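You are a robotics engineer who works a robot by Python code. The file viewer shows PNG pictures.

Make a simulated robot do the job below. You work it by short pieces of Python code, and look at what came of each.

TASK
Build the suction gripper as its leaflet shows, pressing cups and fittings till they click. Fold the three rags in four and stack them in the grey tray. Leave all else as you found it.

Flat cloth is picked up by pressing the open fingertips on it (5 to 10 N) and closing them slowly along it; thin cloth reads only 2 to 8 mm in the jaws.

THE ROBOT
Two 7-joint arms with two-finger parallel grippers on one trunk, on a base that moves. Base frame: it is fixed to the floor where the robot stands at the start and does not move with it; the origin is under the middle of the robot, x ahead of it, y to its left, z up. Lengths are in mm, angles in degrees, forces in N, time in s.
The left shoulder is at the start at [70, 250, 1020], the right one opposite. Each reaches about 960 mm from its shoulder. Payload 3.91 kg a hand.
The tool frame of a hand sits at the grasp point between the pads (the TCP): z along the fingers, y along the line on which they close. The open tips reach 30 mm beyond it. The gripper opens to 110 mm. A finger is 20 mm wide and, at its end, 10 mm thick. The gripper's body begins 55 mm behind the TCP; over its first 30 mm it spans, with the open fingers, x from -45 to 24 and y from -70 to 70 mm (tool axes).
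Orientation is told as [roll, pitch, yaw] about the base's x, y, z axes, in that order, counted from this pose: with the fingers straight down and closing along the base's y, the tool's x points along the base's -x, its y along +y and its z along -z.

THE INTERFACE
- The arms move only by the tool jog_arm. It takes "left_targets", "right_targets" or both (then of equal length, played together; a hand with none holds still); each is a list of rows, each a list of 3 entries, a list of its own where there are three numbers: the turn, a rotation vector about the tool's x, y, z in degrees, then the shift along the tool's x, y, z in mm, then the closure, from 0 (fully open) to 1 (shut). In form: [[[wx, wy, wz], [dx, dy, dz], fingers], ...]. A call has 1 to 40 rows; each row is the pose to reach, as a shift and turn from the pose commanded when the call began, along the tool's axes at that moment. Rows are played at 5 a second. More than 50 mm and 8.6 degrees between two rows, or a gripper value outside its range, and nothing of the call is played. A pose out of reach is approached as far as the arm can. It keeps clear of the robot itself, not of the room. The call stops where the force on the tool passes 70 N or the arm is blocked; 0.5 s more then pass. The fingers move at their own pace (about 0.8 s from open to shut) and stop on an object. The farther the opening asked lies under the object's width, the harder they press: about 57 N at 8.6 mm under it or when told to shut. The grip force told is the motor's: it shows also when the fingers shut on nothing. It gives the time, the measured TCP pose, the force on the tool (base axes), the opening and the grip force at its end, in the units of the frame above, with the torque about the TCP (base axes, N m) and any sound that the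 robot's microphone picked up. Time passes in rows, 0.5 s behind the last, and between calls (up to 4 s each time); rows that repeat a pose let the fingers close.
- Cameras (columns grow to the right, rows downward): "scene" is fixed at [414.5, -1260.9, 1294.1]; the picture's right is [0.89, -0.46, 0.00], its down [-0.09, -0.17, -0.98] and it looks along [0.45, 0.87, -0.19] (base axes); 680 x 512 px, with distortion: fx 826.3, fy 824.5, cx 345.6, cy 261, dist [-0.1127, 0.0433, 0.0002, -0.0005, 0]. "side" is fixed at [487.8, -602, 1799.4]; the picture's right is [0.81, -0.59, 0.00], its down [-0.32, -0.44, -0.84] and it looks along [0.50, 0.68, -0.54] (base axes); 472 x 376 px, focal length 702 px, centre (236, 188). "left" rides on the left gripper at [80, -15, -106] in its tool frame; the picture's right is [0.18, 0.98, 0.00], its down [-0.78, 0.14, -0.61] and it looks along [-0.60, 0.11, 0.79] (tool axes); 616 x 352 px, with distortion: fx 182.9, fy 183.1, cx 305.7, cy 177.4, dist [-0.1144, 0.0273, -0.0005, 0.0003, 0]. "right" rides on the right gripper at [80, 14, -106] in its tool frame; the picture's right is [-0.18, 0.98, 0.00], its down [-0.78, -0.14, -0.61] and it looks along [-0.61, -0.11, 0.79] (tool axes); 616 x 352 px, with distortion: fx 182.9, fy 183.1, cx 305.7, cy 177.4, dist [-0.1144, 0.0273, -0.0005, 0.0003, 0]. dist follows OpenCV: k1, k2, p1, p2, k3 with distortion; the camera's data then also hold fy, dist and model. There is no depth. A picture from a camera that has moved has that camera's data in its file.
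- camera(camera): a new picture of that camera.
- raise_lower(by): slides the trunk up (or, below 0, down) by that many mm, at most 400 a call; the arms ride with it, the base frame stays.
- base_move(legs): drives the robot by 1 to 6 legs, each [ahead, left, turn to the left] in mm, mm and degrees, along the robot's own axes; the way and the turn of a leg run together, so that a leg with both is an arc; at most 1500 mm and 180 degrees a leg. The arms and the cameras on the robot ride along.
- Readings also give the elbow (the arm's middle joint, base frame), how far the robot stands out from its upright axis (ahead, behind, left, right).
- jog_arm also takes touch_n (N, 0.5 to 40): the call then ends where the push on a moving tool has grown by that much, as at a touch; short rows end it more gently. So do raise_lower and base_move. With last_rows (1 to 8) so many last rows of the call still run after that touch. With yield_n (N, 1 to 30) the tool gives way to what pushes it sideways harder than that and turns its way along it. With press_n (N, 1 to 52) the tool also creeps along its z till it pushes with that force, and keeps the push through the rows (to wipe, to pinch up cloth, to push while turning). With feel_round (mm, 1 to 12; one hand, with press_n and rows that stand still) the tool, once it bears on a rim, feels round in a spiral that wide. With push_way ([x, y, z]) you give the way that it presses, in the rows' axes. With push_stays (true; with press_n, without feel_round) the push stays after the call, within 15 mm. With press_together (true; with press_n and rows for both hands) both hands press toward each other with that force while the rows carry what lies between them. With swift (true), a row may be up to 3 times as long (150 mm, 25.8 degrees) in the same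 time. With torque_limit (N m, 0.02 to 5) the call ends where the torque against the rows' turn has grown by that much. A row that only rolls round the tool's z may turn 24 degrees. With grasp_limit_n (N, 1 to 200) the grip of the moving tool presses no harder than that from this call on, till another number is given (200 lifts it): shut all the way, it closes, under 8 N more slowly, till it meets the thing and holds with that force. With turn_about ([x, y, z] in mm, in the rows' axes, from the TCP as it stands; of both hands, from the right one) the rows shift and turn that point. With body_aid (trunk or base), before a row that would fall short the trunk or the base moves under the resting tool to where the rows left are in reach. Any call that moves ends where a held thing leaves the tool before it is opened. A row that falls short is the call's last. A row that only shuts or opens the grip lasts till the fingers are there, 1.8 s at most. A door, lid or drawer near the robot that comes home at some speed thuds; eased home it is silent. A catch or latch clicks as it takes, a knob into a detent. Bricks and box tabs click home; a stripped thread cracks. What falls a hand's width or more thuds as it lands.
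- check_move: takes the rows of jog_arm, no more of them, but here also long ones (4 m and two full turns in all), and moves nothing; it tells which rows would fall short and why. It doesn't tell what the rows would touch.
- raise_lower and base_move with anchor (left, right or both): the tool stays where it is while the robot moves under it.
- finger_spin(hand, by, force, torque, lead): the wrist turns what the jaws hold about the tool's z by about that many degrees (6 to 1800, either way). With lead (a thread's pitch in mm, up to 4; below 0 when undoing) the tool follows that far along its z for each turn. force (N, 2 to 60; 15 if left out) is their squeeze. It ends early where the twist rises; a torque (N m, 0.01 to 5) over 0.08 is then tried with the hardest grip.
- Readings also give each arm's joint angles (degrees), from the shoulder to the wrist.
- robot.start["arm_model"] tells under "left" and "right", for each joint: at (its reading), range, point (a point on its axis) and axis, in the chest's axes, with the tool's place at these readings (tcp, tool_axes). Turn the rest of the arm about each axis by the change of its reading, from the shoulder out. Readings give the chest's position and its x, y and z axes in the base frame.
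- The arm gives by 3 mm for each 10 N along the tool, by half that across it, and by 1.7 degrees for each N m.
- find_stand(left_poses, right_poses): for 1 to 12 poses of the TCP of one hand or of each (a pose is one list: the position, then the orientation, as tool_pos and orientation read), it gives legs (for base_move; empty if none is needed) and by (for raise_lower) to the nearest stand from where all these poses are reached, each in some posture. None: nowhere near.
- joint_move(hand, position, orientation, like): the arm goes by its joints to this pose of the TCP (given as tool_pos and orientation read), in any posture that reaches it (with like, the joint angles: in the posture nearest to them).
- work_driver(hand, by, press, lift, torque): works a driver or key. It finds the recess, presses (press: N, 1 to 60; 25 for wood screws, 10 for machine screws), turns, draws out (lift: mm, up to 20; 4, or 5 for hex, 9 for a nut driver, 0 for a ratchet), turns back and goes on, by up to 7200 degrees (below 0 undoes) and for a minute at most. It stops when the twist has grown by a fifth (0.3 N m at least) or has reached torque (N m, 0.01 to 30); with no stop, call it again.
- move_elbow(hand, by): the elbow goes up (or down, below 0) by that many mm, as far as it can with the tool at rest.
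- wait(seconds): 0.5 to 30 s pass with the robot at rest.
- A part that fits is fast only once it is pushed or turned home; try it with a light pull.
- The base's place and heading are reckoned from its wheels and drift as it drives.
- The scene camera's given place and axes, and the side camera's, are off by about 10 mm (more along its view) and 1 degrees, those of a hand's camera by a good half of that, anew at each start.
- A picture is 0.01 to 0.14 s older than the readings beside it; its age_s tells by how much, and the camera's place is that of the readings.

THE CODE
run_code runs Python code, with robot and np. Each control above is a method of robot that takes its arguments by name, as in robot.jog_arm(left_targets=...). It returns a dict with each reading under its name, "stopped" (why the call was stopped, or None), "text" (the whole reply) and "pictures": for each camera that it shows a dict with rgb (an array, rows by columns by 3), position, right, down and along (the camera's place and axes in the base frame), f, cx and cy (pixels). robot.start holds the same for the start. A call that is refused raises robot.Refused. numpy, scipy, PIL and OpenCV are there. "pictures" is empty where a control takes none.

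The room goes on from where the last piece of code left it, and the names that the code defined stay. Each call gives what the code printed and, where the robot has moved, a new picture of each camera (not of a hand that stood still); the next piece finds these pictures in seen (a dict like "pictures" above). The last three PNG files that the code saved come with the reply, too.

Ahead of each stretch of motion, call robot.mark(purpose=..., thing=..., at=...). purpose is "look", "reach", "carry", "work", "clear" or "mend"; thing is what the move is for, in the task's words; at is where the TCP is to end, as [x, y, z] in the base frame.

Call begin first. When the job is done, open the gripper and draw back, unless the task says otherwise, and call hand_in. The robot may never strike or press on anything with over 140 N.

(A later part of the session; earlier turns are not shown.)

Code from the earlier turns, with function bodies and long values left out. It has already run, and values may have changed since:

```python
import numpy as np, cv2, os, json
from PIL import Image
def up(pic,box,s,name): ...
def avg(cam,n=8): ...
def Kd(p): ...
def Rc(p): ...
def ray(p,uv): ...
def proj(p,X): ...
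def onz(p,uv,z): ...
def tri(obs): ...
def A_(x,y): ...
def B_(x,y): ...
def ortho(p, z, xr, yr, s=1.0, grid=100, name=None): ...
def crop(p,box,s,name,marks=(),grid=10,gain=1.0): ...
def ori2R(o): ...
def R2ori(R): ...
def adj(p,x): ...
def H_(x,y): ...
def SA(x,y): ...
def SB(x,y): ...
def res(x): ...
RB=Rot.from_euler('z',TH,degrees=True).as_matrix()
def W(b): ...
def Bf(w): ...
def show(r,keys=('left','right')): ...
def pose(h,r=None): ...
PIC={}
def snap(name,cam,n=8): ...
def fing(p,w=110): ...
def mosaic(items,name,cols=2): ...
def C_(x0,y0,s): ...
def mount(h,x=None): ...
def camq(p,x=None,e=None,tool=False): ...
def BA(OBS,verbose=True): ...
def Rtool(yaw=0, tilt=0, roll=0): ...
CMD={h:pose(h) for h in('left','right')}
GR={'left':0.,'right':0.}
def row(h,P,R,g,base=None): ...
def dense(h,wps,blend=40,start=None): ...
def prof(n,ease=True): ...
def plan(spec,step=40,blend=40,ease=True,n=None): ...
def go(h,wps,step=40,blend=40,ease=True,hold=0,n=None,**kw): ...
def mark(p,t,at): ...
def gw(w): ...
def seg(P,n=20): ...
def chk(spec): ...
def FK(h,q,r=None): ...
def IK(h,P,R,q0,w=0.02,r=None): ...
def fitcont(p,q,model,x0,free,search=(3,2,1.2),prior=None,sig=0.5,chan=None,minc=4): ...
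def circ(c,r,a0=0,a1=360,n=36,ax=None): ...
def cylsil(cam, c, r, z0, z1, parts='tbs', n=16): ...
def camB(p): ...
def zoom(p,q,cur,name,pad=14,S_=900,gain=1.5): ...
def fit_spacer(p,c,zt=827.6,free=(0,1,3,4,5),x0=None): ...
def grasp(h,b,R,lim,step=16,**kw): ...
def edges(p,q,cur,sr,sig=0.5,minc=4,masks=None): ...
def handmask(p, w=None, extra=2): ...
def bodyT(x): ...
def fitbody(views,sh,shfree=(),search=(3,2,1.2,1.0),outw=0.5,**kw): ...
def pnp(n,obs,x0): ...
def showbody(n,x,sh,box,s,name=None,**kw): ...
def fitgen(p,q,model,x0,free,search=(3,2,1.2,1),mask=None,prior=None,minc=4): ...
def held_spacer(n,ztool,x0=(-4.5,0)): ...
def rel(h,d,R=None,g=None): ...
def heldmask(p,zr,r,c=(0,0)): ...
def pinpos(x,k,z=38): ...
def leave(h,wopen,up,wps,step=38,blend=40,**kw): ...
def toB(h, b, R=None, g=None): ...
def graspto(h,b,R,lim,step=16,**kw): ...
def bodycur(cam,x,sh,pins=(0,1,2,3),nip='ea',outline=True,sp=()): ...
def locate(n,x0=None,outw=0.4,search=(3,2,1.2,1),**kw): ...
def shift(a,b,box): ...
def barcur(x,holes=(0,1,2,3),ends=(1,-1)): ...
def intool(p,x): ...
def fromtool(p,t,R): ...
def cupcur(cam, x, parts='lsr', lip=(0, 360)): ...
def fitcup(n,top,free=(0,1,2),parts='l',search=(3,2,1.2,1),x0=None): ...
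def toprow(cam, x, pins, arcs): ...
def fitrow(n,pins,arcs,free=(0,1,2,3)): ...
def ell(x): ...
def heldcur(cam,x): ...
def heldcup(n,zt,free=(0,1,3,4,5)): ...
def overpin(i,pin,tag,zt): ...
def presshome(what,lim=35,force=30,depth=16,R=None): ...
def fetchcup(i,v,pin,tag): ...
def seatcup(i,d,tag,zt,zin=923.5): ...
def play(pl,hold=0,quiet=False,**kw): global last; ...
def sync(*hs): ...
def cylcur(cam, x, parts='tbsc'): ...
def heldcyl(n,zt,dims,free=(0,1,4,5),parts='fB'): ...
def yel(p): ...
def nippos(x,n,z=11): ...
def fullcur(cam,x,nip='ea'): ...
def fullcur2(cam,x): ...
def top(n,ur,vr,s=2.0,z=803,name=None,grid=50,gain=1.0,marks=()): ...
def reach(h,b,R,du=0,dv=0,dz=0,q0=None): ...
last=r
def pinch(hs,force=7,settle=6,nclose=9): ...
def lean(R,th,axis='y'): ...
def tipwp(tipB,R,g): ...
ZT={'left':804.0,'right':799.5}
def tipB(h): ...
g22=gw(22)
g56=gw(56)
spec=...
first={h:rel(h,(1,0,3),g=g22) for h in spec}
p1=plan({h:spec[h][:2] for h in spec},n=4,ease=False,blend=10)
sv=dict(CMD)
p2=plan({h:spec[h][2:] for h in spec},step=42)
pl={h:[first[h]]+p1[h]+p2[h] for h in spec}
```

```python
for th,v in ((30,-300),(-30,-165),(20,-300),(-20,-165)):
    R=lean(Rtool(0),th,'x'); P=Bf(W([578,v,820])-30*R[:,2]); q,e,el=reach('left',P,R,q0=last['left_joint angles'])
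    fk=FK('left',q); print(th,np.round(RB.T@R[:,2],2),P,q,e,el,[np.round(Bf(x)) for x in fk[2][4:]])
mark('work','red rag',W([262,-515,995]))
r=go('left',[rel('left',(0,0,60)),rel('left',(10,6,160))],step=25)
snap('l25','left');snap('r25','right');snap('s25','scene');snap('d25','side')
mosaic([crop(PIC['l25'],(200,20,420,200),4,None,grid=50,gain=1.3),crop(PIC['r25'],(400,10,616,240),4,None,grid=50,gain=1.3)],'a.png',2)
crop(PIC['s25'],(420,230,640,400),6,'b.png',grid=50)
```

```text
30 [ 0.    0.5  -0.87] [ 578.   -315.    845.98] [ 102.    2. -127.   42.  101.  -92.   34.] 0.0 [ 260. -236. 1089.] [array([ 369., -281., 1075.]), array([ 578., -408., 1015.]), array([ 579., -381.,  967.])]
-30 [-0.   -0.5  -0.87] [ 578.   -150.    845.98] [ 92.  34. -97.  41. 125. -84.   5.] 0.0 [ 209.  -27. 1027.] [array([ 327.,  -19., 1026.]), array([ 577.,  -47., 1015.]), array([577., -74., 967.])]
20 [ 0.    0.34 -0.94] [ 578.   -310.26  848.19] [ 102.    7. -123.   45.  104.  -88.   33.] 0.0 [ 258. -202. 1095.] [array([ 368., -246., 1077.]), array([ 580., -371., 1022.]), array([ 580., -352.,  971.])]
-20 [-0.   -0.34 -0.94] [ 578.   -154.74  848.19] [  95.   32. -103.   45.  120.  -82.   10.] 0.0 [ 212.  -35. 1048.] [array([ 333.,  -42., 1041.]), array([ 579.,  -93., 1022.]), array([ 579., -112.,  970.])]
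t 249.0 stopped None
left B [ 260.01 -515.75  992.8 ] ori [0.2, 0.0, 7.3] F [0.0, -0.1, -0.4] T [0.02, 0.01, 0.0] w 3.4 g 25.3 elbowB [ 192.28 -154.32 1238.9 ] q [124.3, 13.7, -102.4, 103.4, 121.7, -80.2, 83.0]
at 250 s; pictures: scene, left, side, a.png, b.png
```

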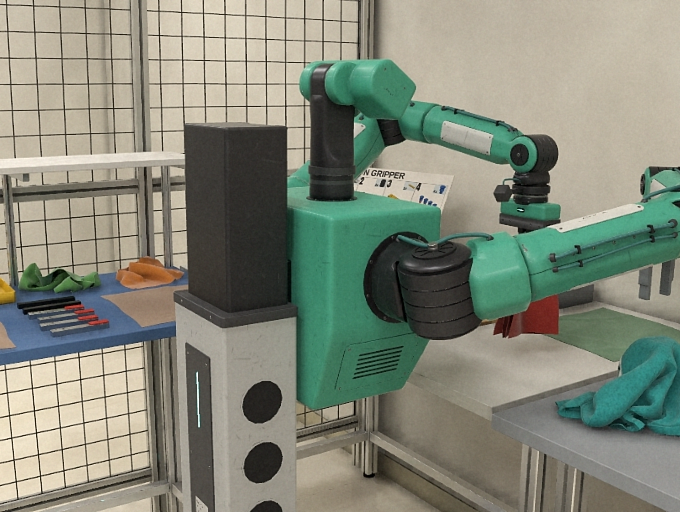

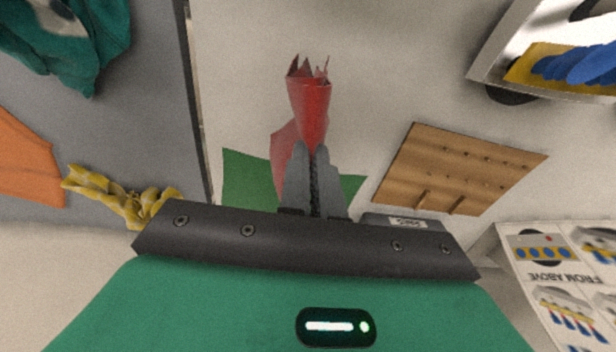

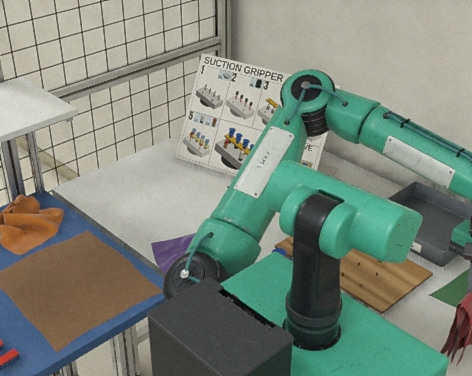

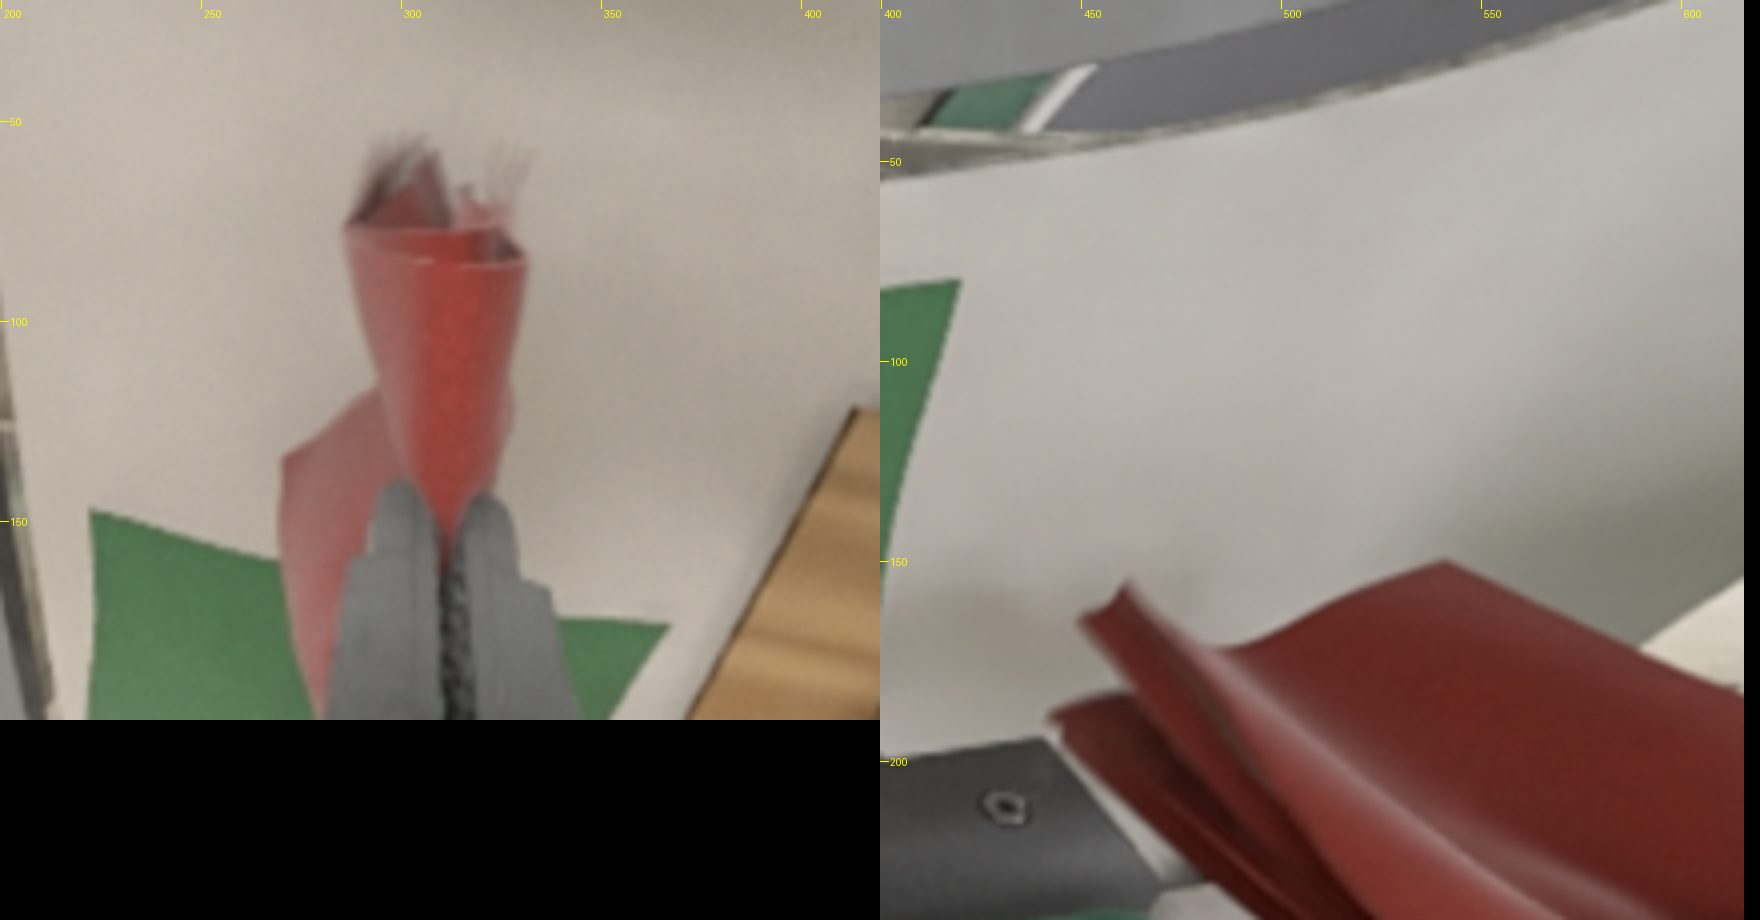

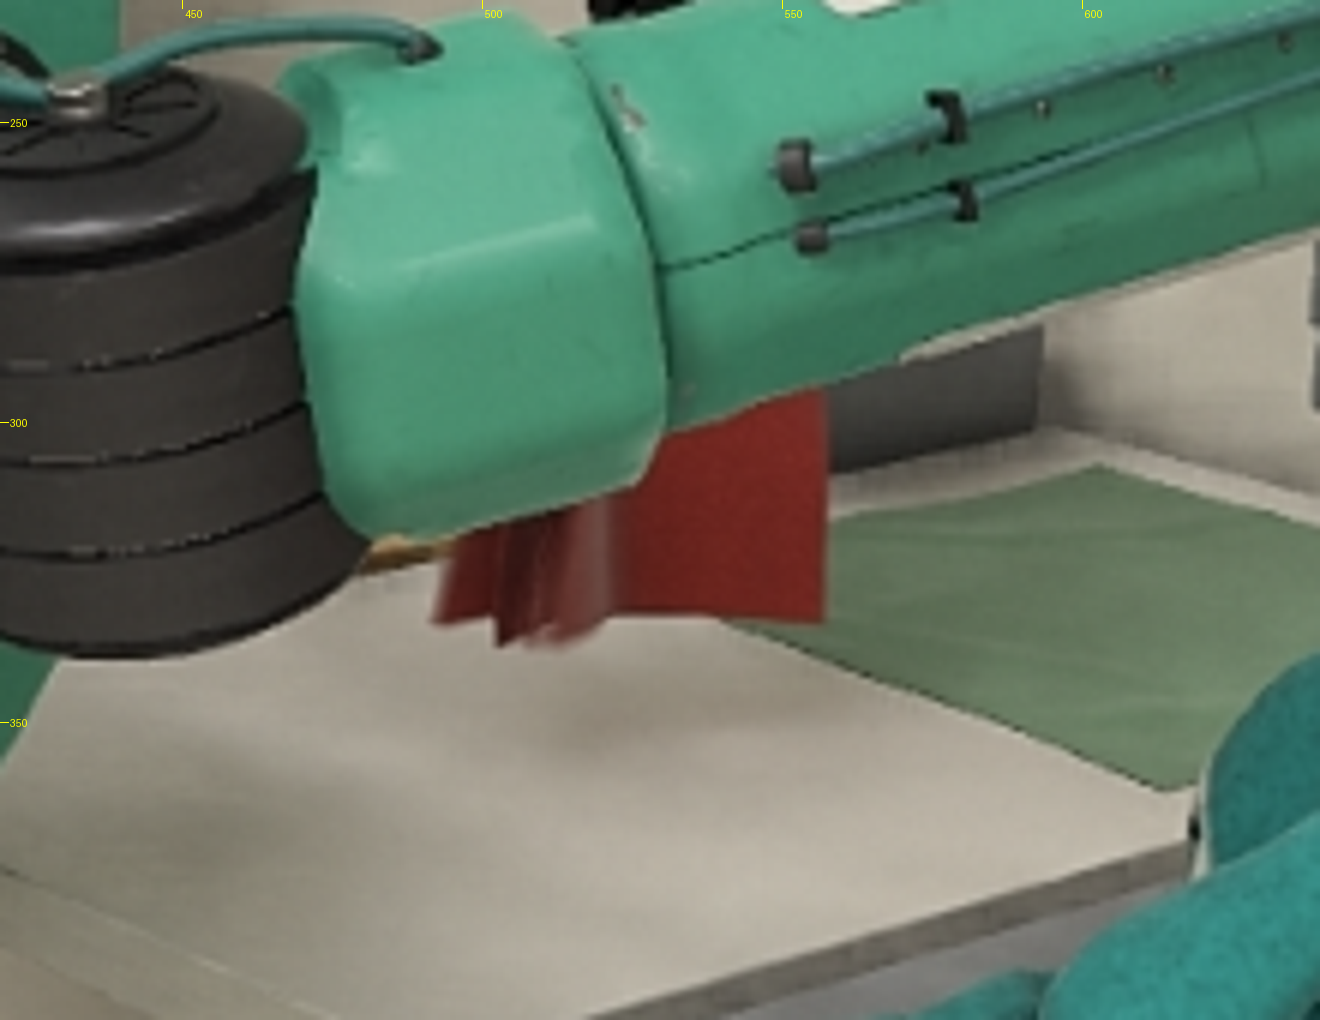

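```python
snap('l26','left',4);snap('r26','right',4);snap('s26','scene',4);snap('d26','side',4)
q=camB(PIC['l26']); P=Bf(last['left_tool_pos'])+[0,0,-14]
for uv in ((310,86),(310,77)):
    v=ray(q,uv); o=np.array(q['position'])
    for t in np.arange(100,220,10): 
        X=o+v*t; print(uv,np.round(X-P),round(np.linalg.norm(X-P)))
mosaic([crop(PIC['l26'],(240,20,400,200),5,None,grid=50,gain=1.3),crop(PIC['d26'],(372,170,472,376),5,None,grid=50,gain=1.3)],'a.png',2)
crop(PIC['s26'],(470,260,600,360),8,'b.png',grid=50,gain=1.4)
```

```text
(310, 86) [-53. -11.  12.] 56
(310, 86) [-52. -10.   2.] 53
(310, 86) [-50.  -9.  -8.] 51
(310, 86) [-48.  -9. -18.] 52
(310, 86) [-46.  -8. -28.] 55
(310, 86) [-45.  -8. -37.] 59
(310, 86) [-43.  -7. -47.] 64
(310, 86) [-41.  -6. -57.] 71
(310, 86) [-39.  -6. -67.] 78
(310, 86) [-38.  -5. -77.] 86
(310, 86) [-36.  -4. -87.] 94
(310, 86) [-34.  -4. -96.] 102
(310, 77) [-57. -11.  11.] 60
(310, 77) [-56. -11.   1.] 57
(310, 77) [-55. -10.  -9.] 56
(310, 77) [-53. -10. -19.] 57
(310, 77) [-52.  -9. -28.] 60
(310, 77) [-51.  -9. -38.] 64
(310, 77) [-49.  -8. -48.] 70
(310, 77) [-48.  -8. -58.] 76
(310, 77) [-47.  -7. -68.] 83
(310, 77) [-45.  -7. -78.] 90
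(310, 77) [-44.  -6. -88.] 98
(310, 77) [-43.  -6. -98.] 107
at 251 s; pictures: a.png, b.png
```

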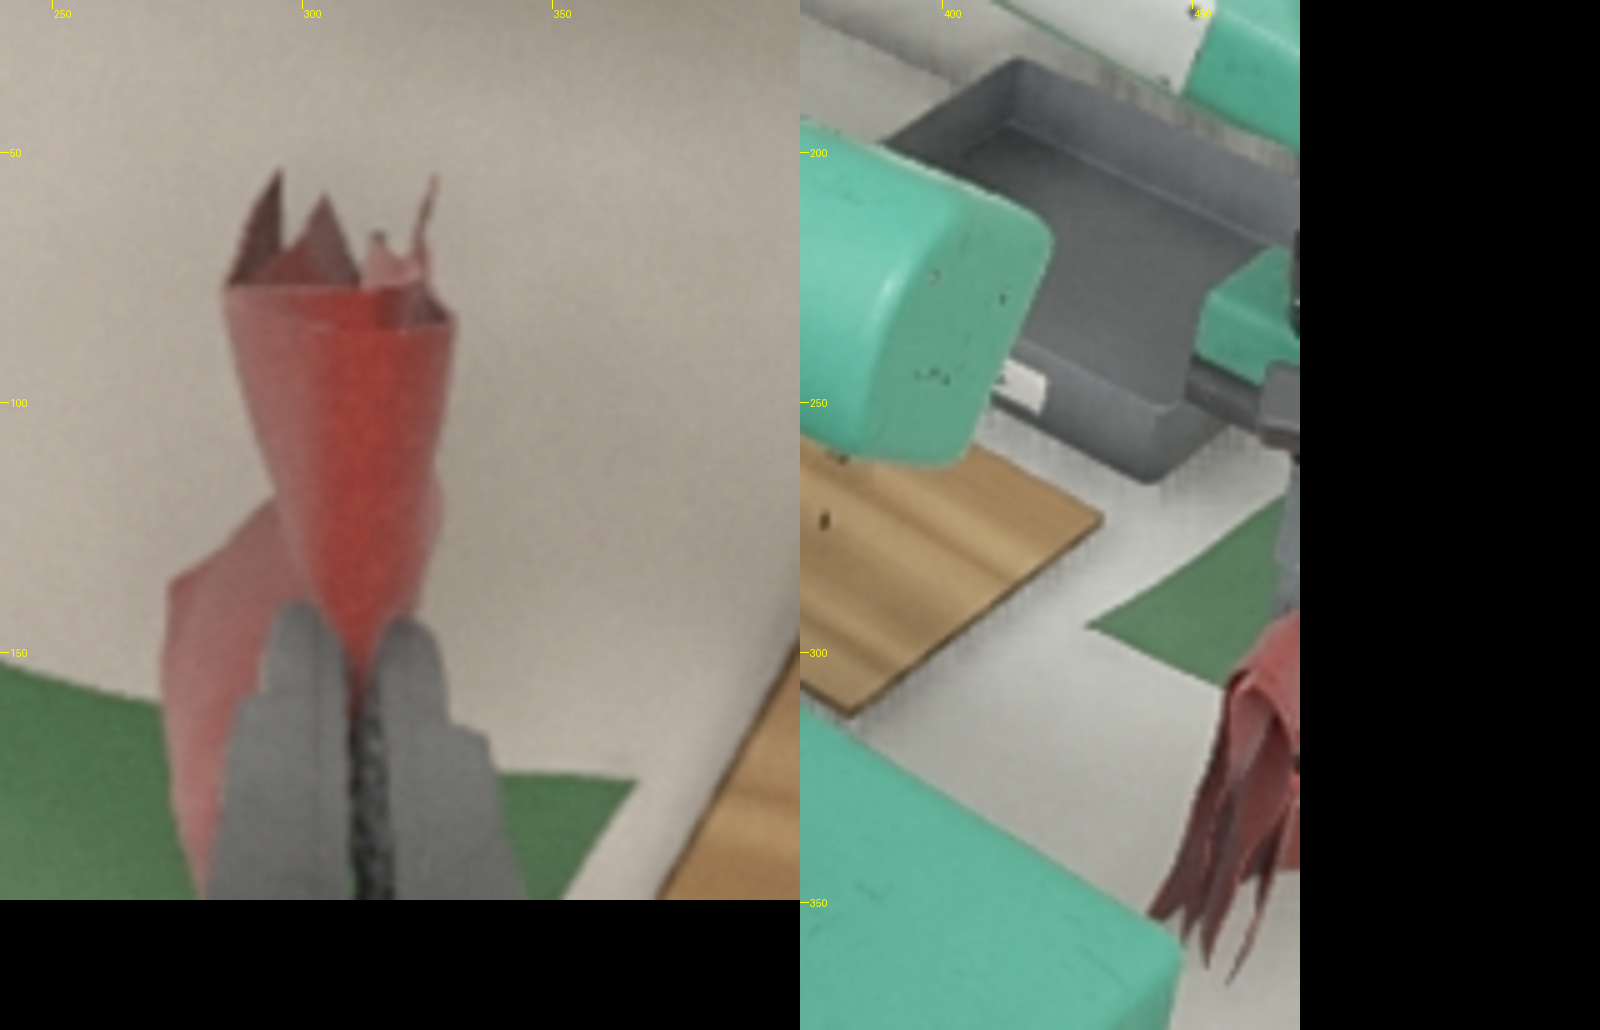

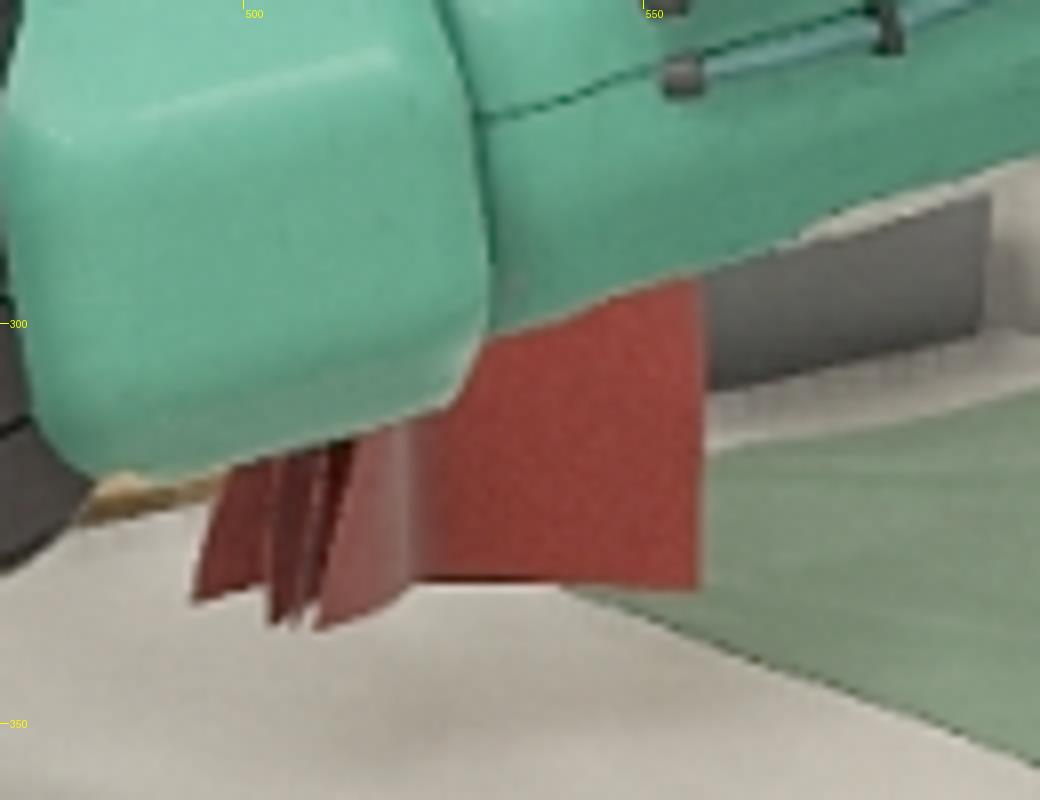

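```python
R0=CMD['left'][1]
spec={'left':[tipwp((500,-455,965),R0,1.0),tipwp((574,-385,955),R0,1.0)]}
chk(spec)
mark('carry','red rag',W([574,-178,845]))
r=play(plan(spec,step=36,blend=60))
snap('l27','left',4);snap('d27','side',4);snap('s27','scene',4)
mosaic([top('l27',(420,720),(-420,-60),2.5,847,gain=1.4),top('l27',(420,720),(-420,-60),2.5,806,gain=1.4)],'a.png',2)
crop(PIC['d27'],(352,150,472,330),6,'b.png',grid=50,gain=1.3)
```

```text
every row is in reach
t 254.6 stopped None
left B [ 572.69 -384.81  982.8 ] ori [0.1, 0.1, 7.1] F [0.4, -0.6, -0.2] T [0.07, 0.04, 0.0] w 3.4 g 25.7 elbowB [ 246.69 -202.31 1141.9 ] q [108.5, 6.7, -107.3, 41.4, 113.1, -94.1, 32.4]
at 255 s; pictures: scene, left, side, a.png, b.png
```

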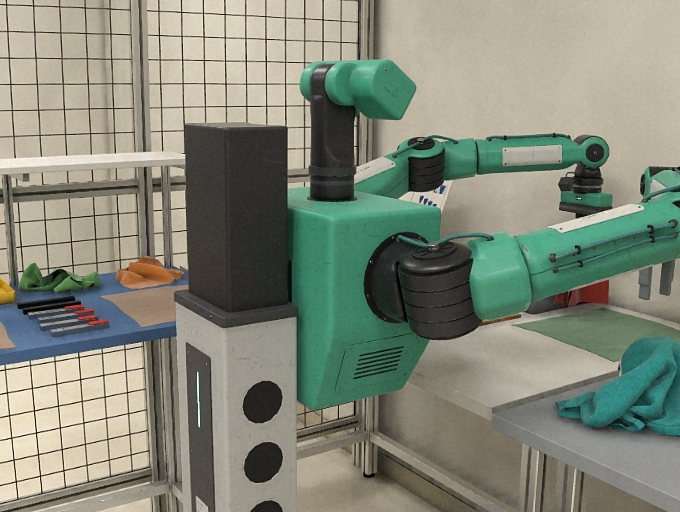

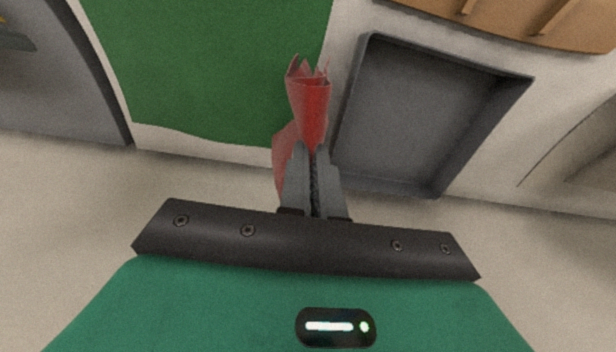

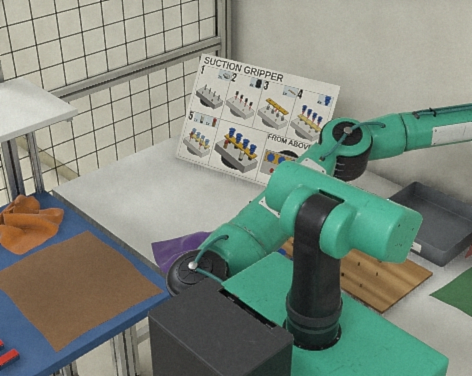

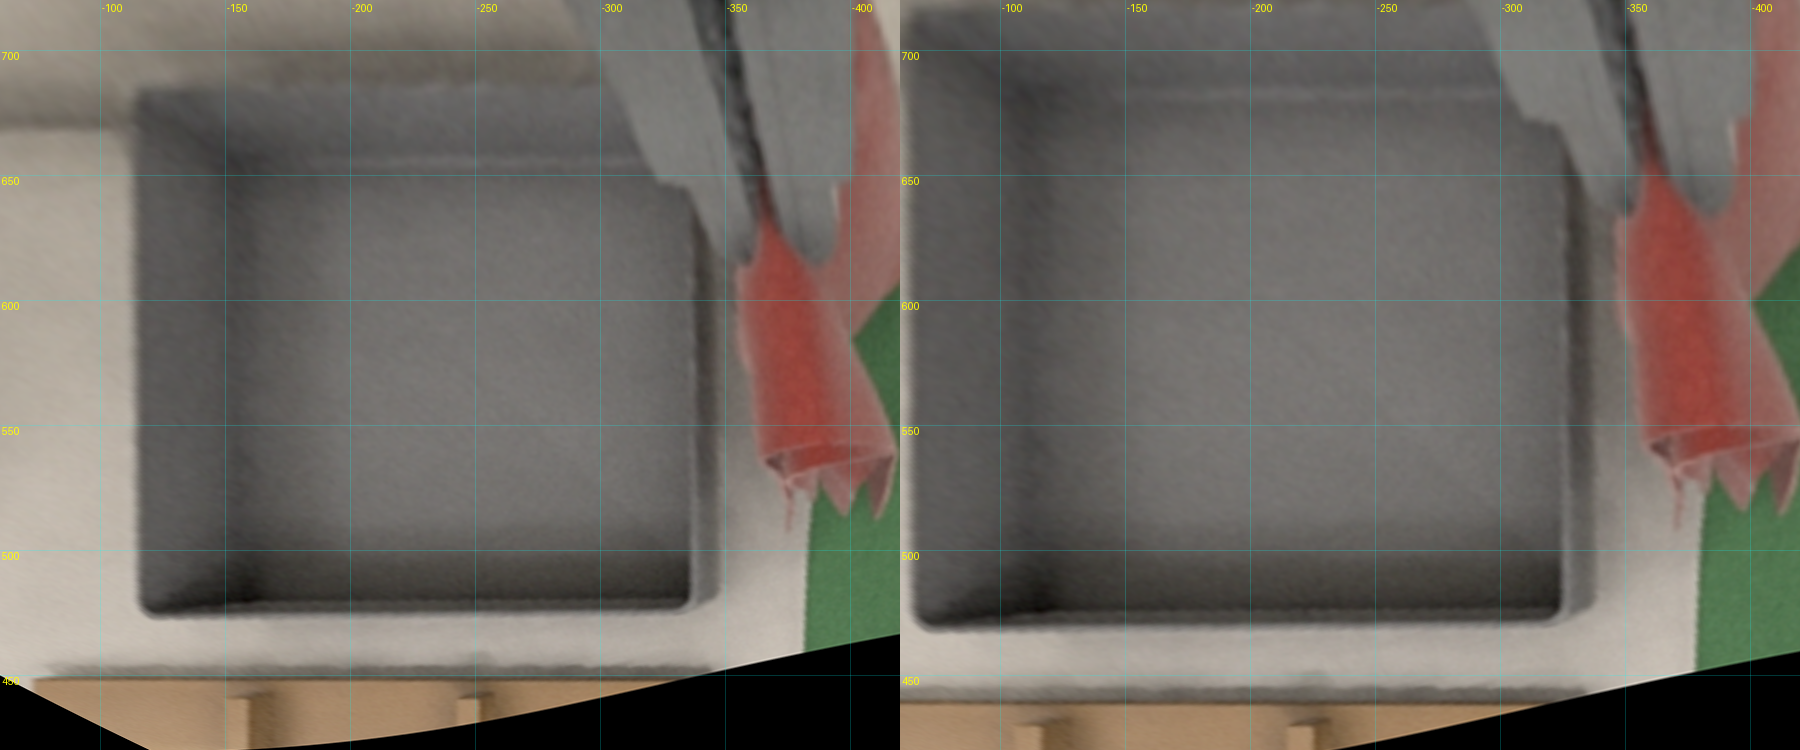

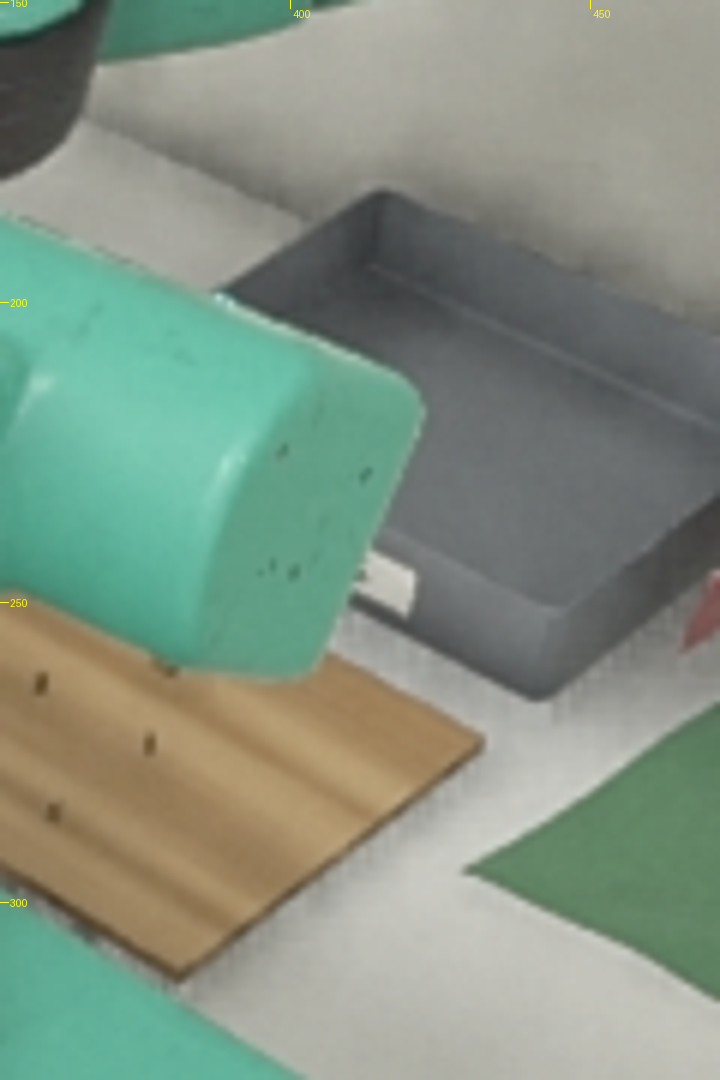

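```python
R0=Rtool(0)
spec={'left':[tipwp((578,-335,944),lean(R0,-5,'x'),1.0),tipwp((580,-262,884),lean(R0,-18,'x'),1.0),tipwp((580,-181,822),lean(R0,-30,'x'),1.0)]}
chk(spec)
mark('carry','red rag',spec['left'][-1][0])
pl=plan(spec,step=20,blend=20); print(len(pl['left']))
r=play(pl)
snap('l28','left',4);snap('d28','side',4);snap('s28','scene',4)
mosaic([crop(PIC['l28'],(100,0,450,240),3,None,grid=50,gain=1.4),crop(PIC['d28'],(352,150,472,290),6,None,grid=50,gain=1.3)],'a.png',2)
```

```text
every row is in reach
15
t 259.4 stopped None
left B [ 579.51 -165.64  845.6 ] ori [-30.1, 0.0, 7.2] F [-0.4, 0.2, 1.0] T [0.01, -0.03, 0.02] w 3.4 g 25.7 elbowB [ 207.93  -23.24 1030.2 ] q [92.2, 33.9, -97.1, 44.9, 125.2, -82.1, 7.5]
at 259 s; pictures: scene, left, side
```

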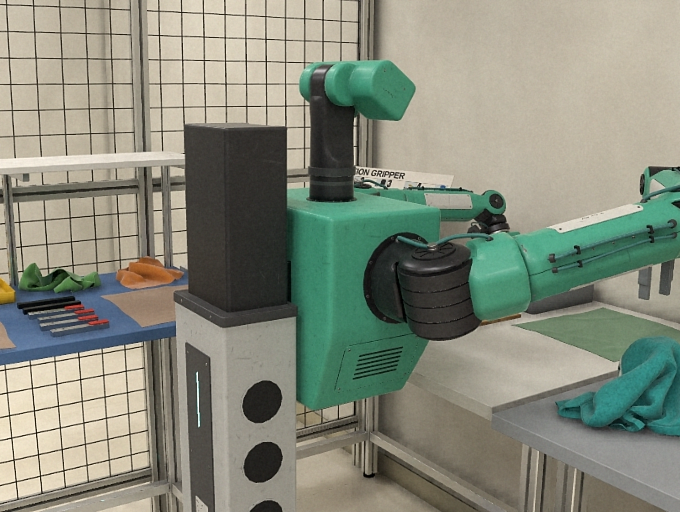

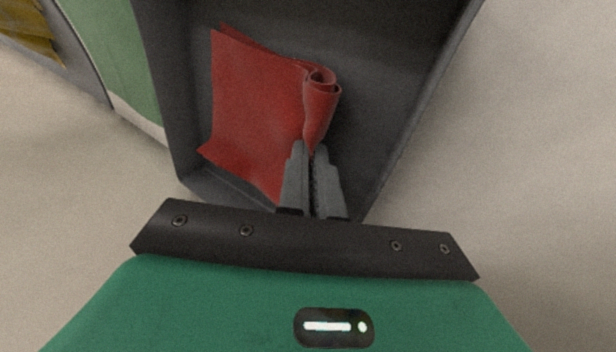

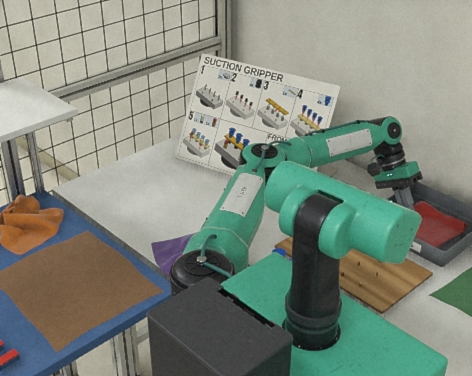

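```python
g20=gw(20)
spec={'left':[rel('left',(0,14,14),g=g20),rel('left',(0,30,70),g=g20),(W([545,-260,950]),lean(Rtool(-45),-8,'x'),gw(38)),(W([518,-402,930]),Rtool(-90),g56)]}
chk(spec)
first=rel('left',(0,1,3),g=g20); GR['left']=g20
p1=plan({'left':spec['left'][:2]},n=4,ease=False,blend=10)['left']
sv=dict(CMD); CMD['left']=p1[-1][:2]
p2=plan({'left':spec['left'][2:]},step=42,blend=50)['left']; CMD.update(sv)
mark('clear','red rag',spec['left'][-1][0])
r=play({'left':[first]+p1+p2})
snap('l29','left',6);snap('d29','side',6);snap('s29','scene',6);snap('r29','right',6)
mosaic([top('l29',(330,720),(-600,-100),2.2,806,gain=1.4),crop(PIC['d29'],(352,150,472,290),6,None,grid=50,gain=1.3)],'a.png',2)
```

```text
every row is in reach
t 264.5 stopped None
left B [ 517.27 -401.4   927.6 ] ori [0.2, -0.2, -82.8] F [0.0, -0.6, -0.2] T [0.09, 0.0, 0.0] w 55.4 g 0.0 elbowB [ 244.05 -142.61 1115.1 ] q [104.6, 15.4, -100.8, 63.9, 105.5, -89.7, -43.0]
at 265 s; pictures: scene, left, side
```

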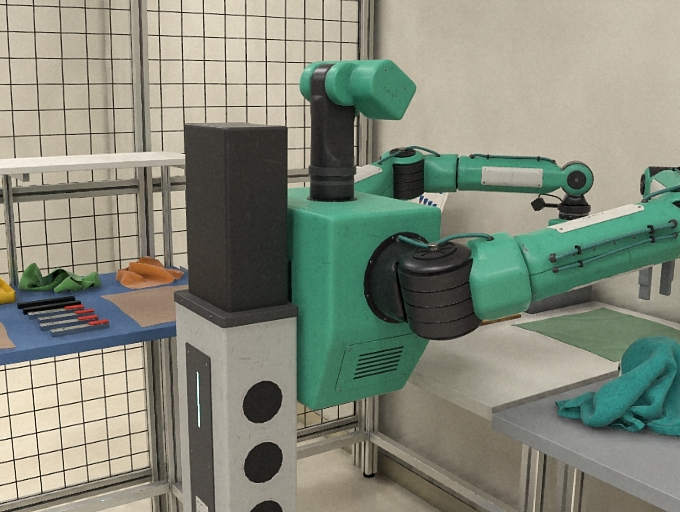

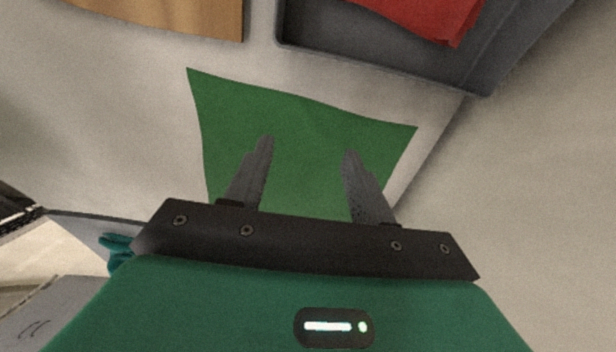

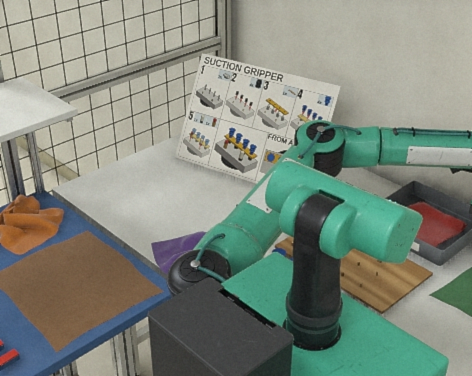

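View /tmp/a.png

```text
The path /tmp/a.png does not exist. Please provide a valid path.
```

```python
import os;print(os.getcwd())
mosaic([top('l29',(330,720),(-560,-200),2.5,803,gain=1.4),top('r29',(330,720),(-720,-400),2.5,799,gain=1.4)],'c.png',2)
mosaic([crop(PIC['d29'],(382,170,472,270),9,None,grid=50,gain=1.3),crop(PIC['l28'],(170,0,370,220),4,None,grid=50,gain=1.4)],'d.png',2)
```

```text
/workdir/runs/start0
at 265 s; pictures: c.png, d.png
```

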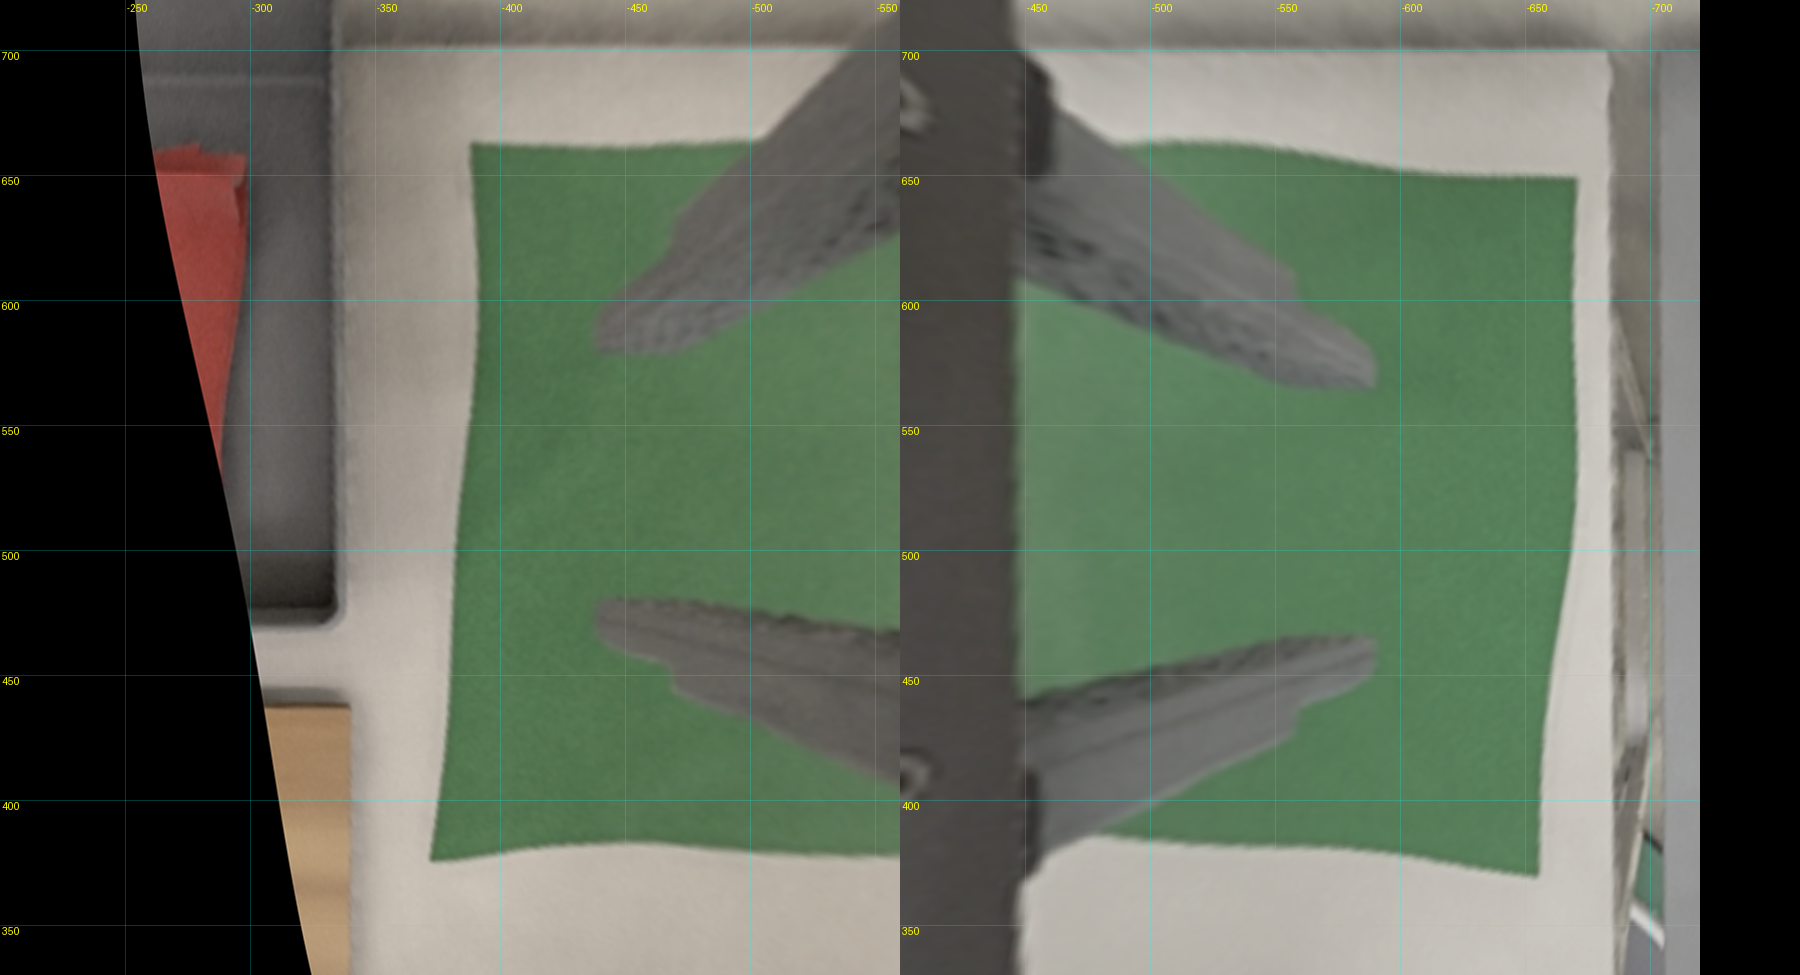

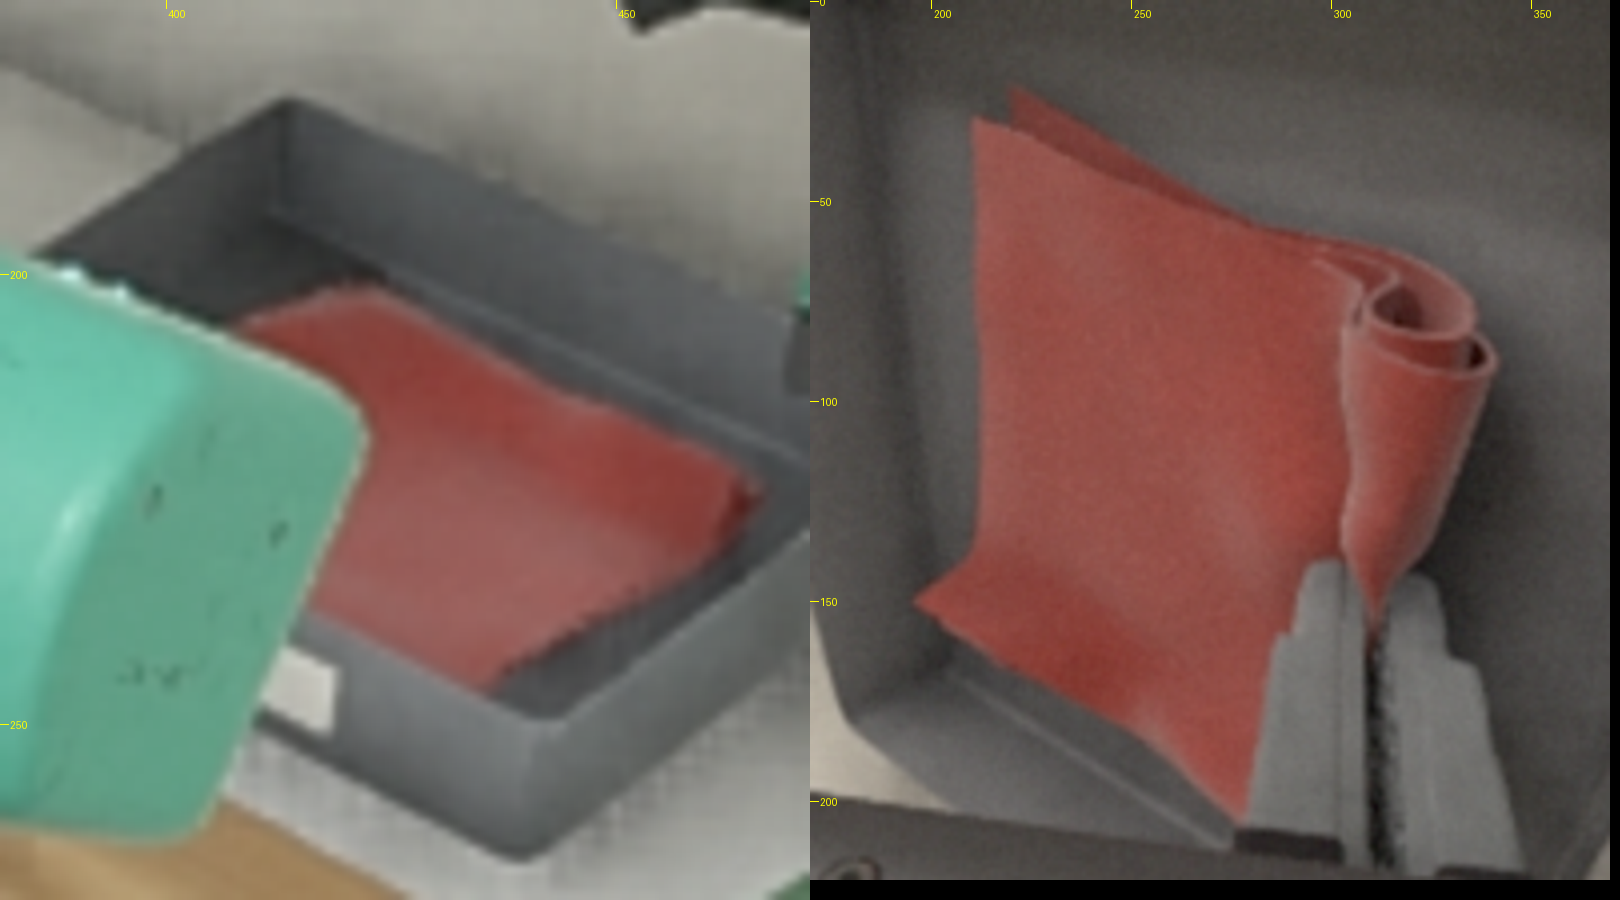

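```python
mark('reach','green rag',W([520,-409,834]))
r=play(plan({'left':[toB('left',[520,-409,840],Rtool(-93))],'right':[toB('right',[511,-645,835.5],Rtool(87))]},step=28))
r=pinch(['left','right'],force=8)
snap('l30','left',4);snap('r30','right',4)
mosaic([crop(PIC['l30'],(130,0,490,230),2.6,None,grid=50,gain=1.3),crop(PIC['r30'],(130,0,490,230),2.6,None,grid=50,gain=1.3)],'e.png',2)
```

```text
t 266.0 stopped None
left B [ 520.22 -409.13  840.1 ] ori [-0.2, 0.0, -85.6] F [0.0, -0.1, 0.0] T [0.0, 0.01, 0.0] w 55.4 g 0.1 elbowB [ 254.55 -148.88 1073.  ] q [98.3, 14.4, -103.5, 64.2, 102.3, -83.3, -45.0]
right B [ 511.16 -645.25  835.6 ] ori [0.2, 0.0, 94.3] F [-0.5, 0.1, -0.3] T [-0.01, -0.06, -0.01] w 56.0 g 0.0 elbowB [ 232.13 -891.22 1070.  ] q [98.4, 26.5, -103.4, 72.6, 100.0, -83.1, -42.1]
t 269.6 stopped None
left B [ 519.8  -409.28  838.9 ] ori [0.4, 0.0, -85.6] F [-1.2, -0.5, 9.7] T [0.08, 0.0, -0.01] w 2.5 g 57.3 elbowB [ 254.44 -148.96 1069.9 ] q [98.0, 14.5, -103.3, 64.4, 101.4, -82.9, -44.7]
right B [ 510.75 -644.5   828.5 ] ori [-0.2, 0.0, 94.4] F [-0.2, 0.8, 5.9] T [-0.07, -0.03, -0.01] w 2.5 g 57.2 elbowB [ 233.06 -890.23 1064.2 ] q [97.6, 26.4, -103.2, 72.6, 99.1, -82.5, -42.0]
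at 270 s; pictures: scene, right, left, side, e.png
```

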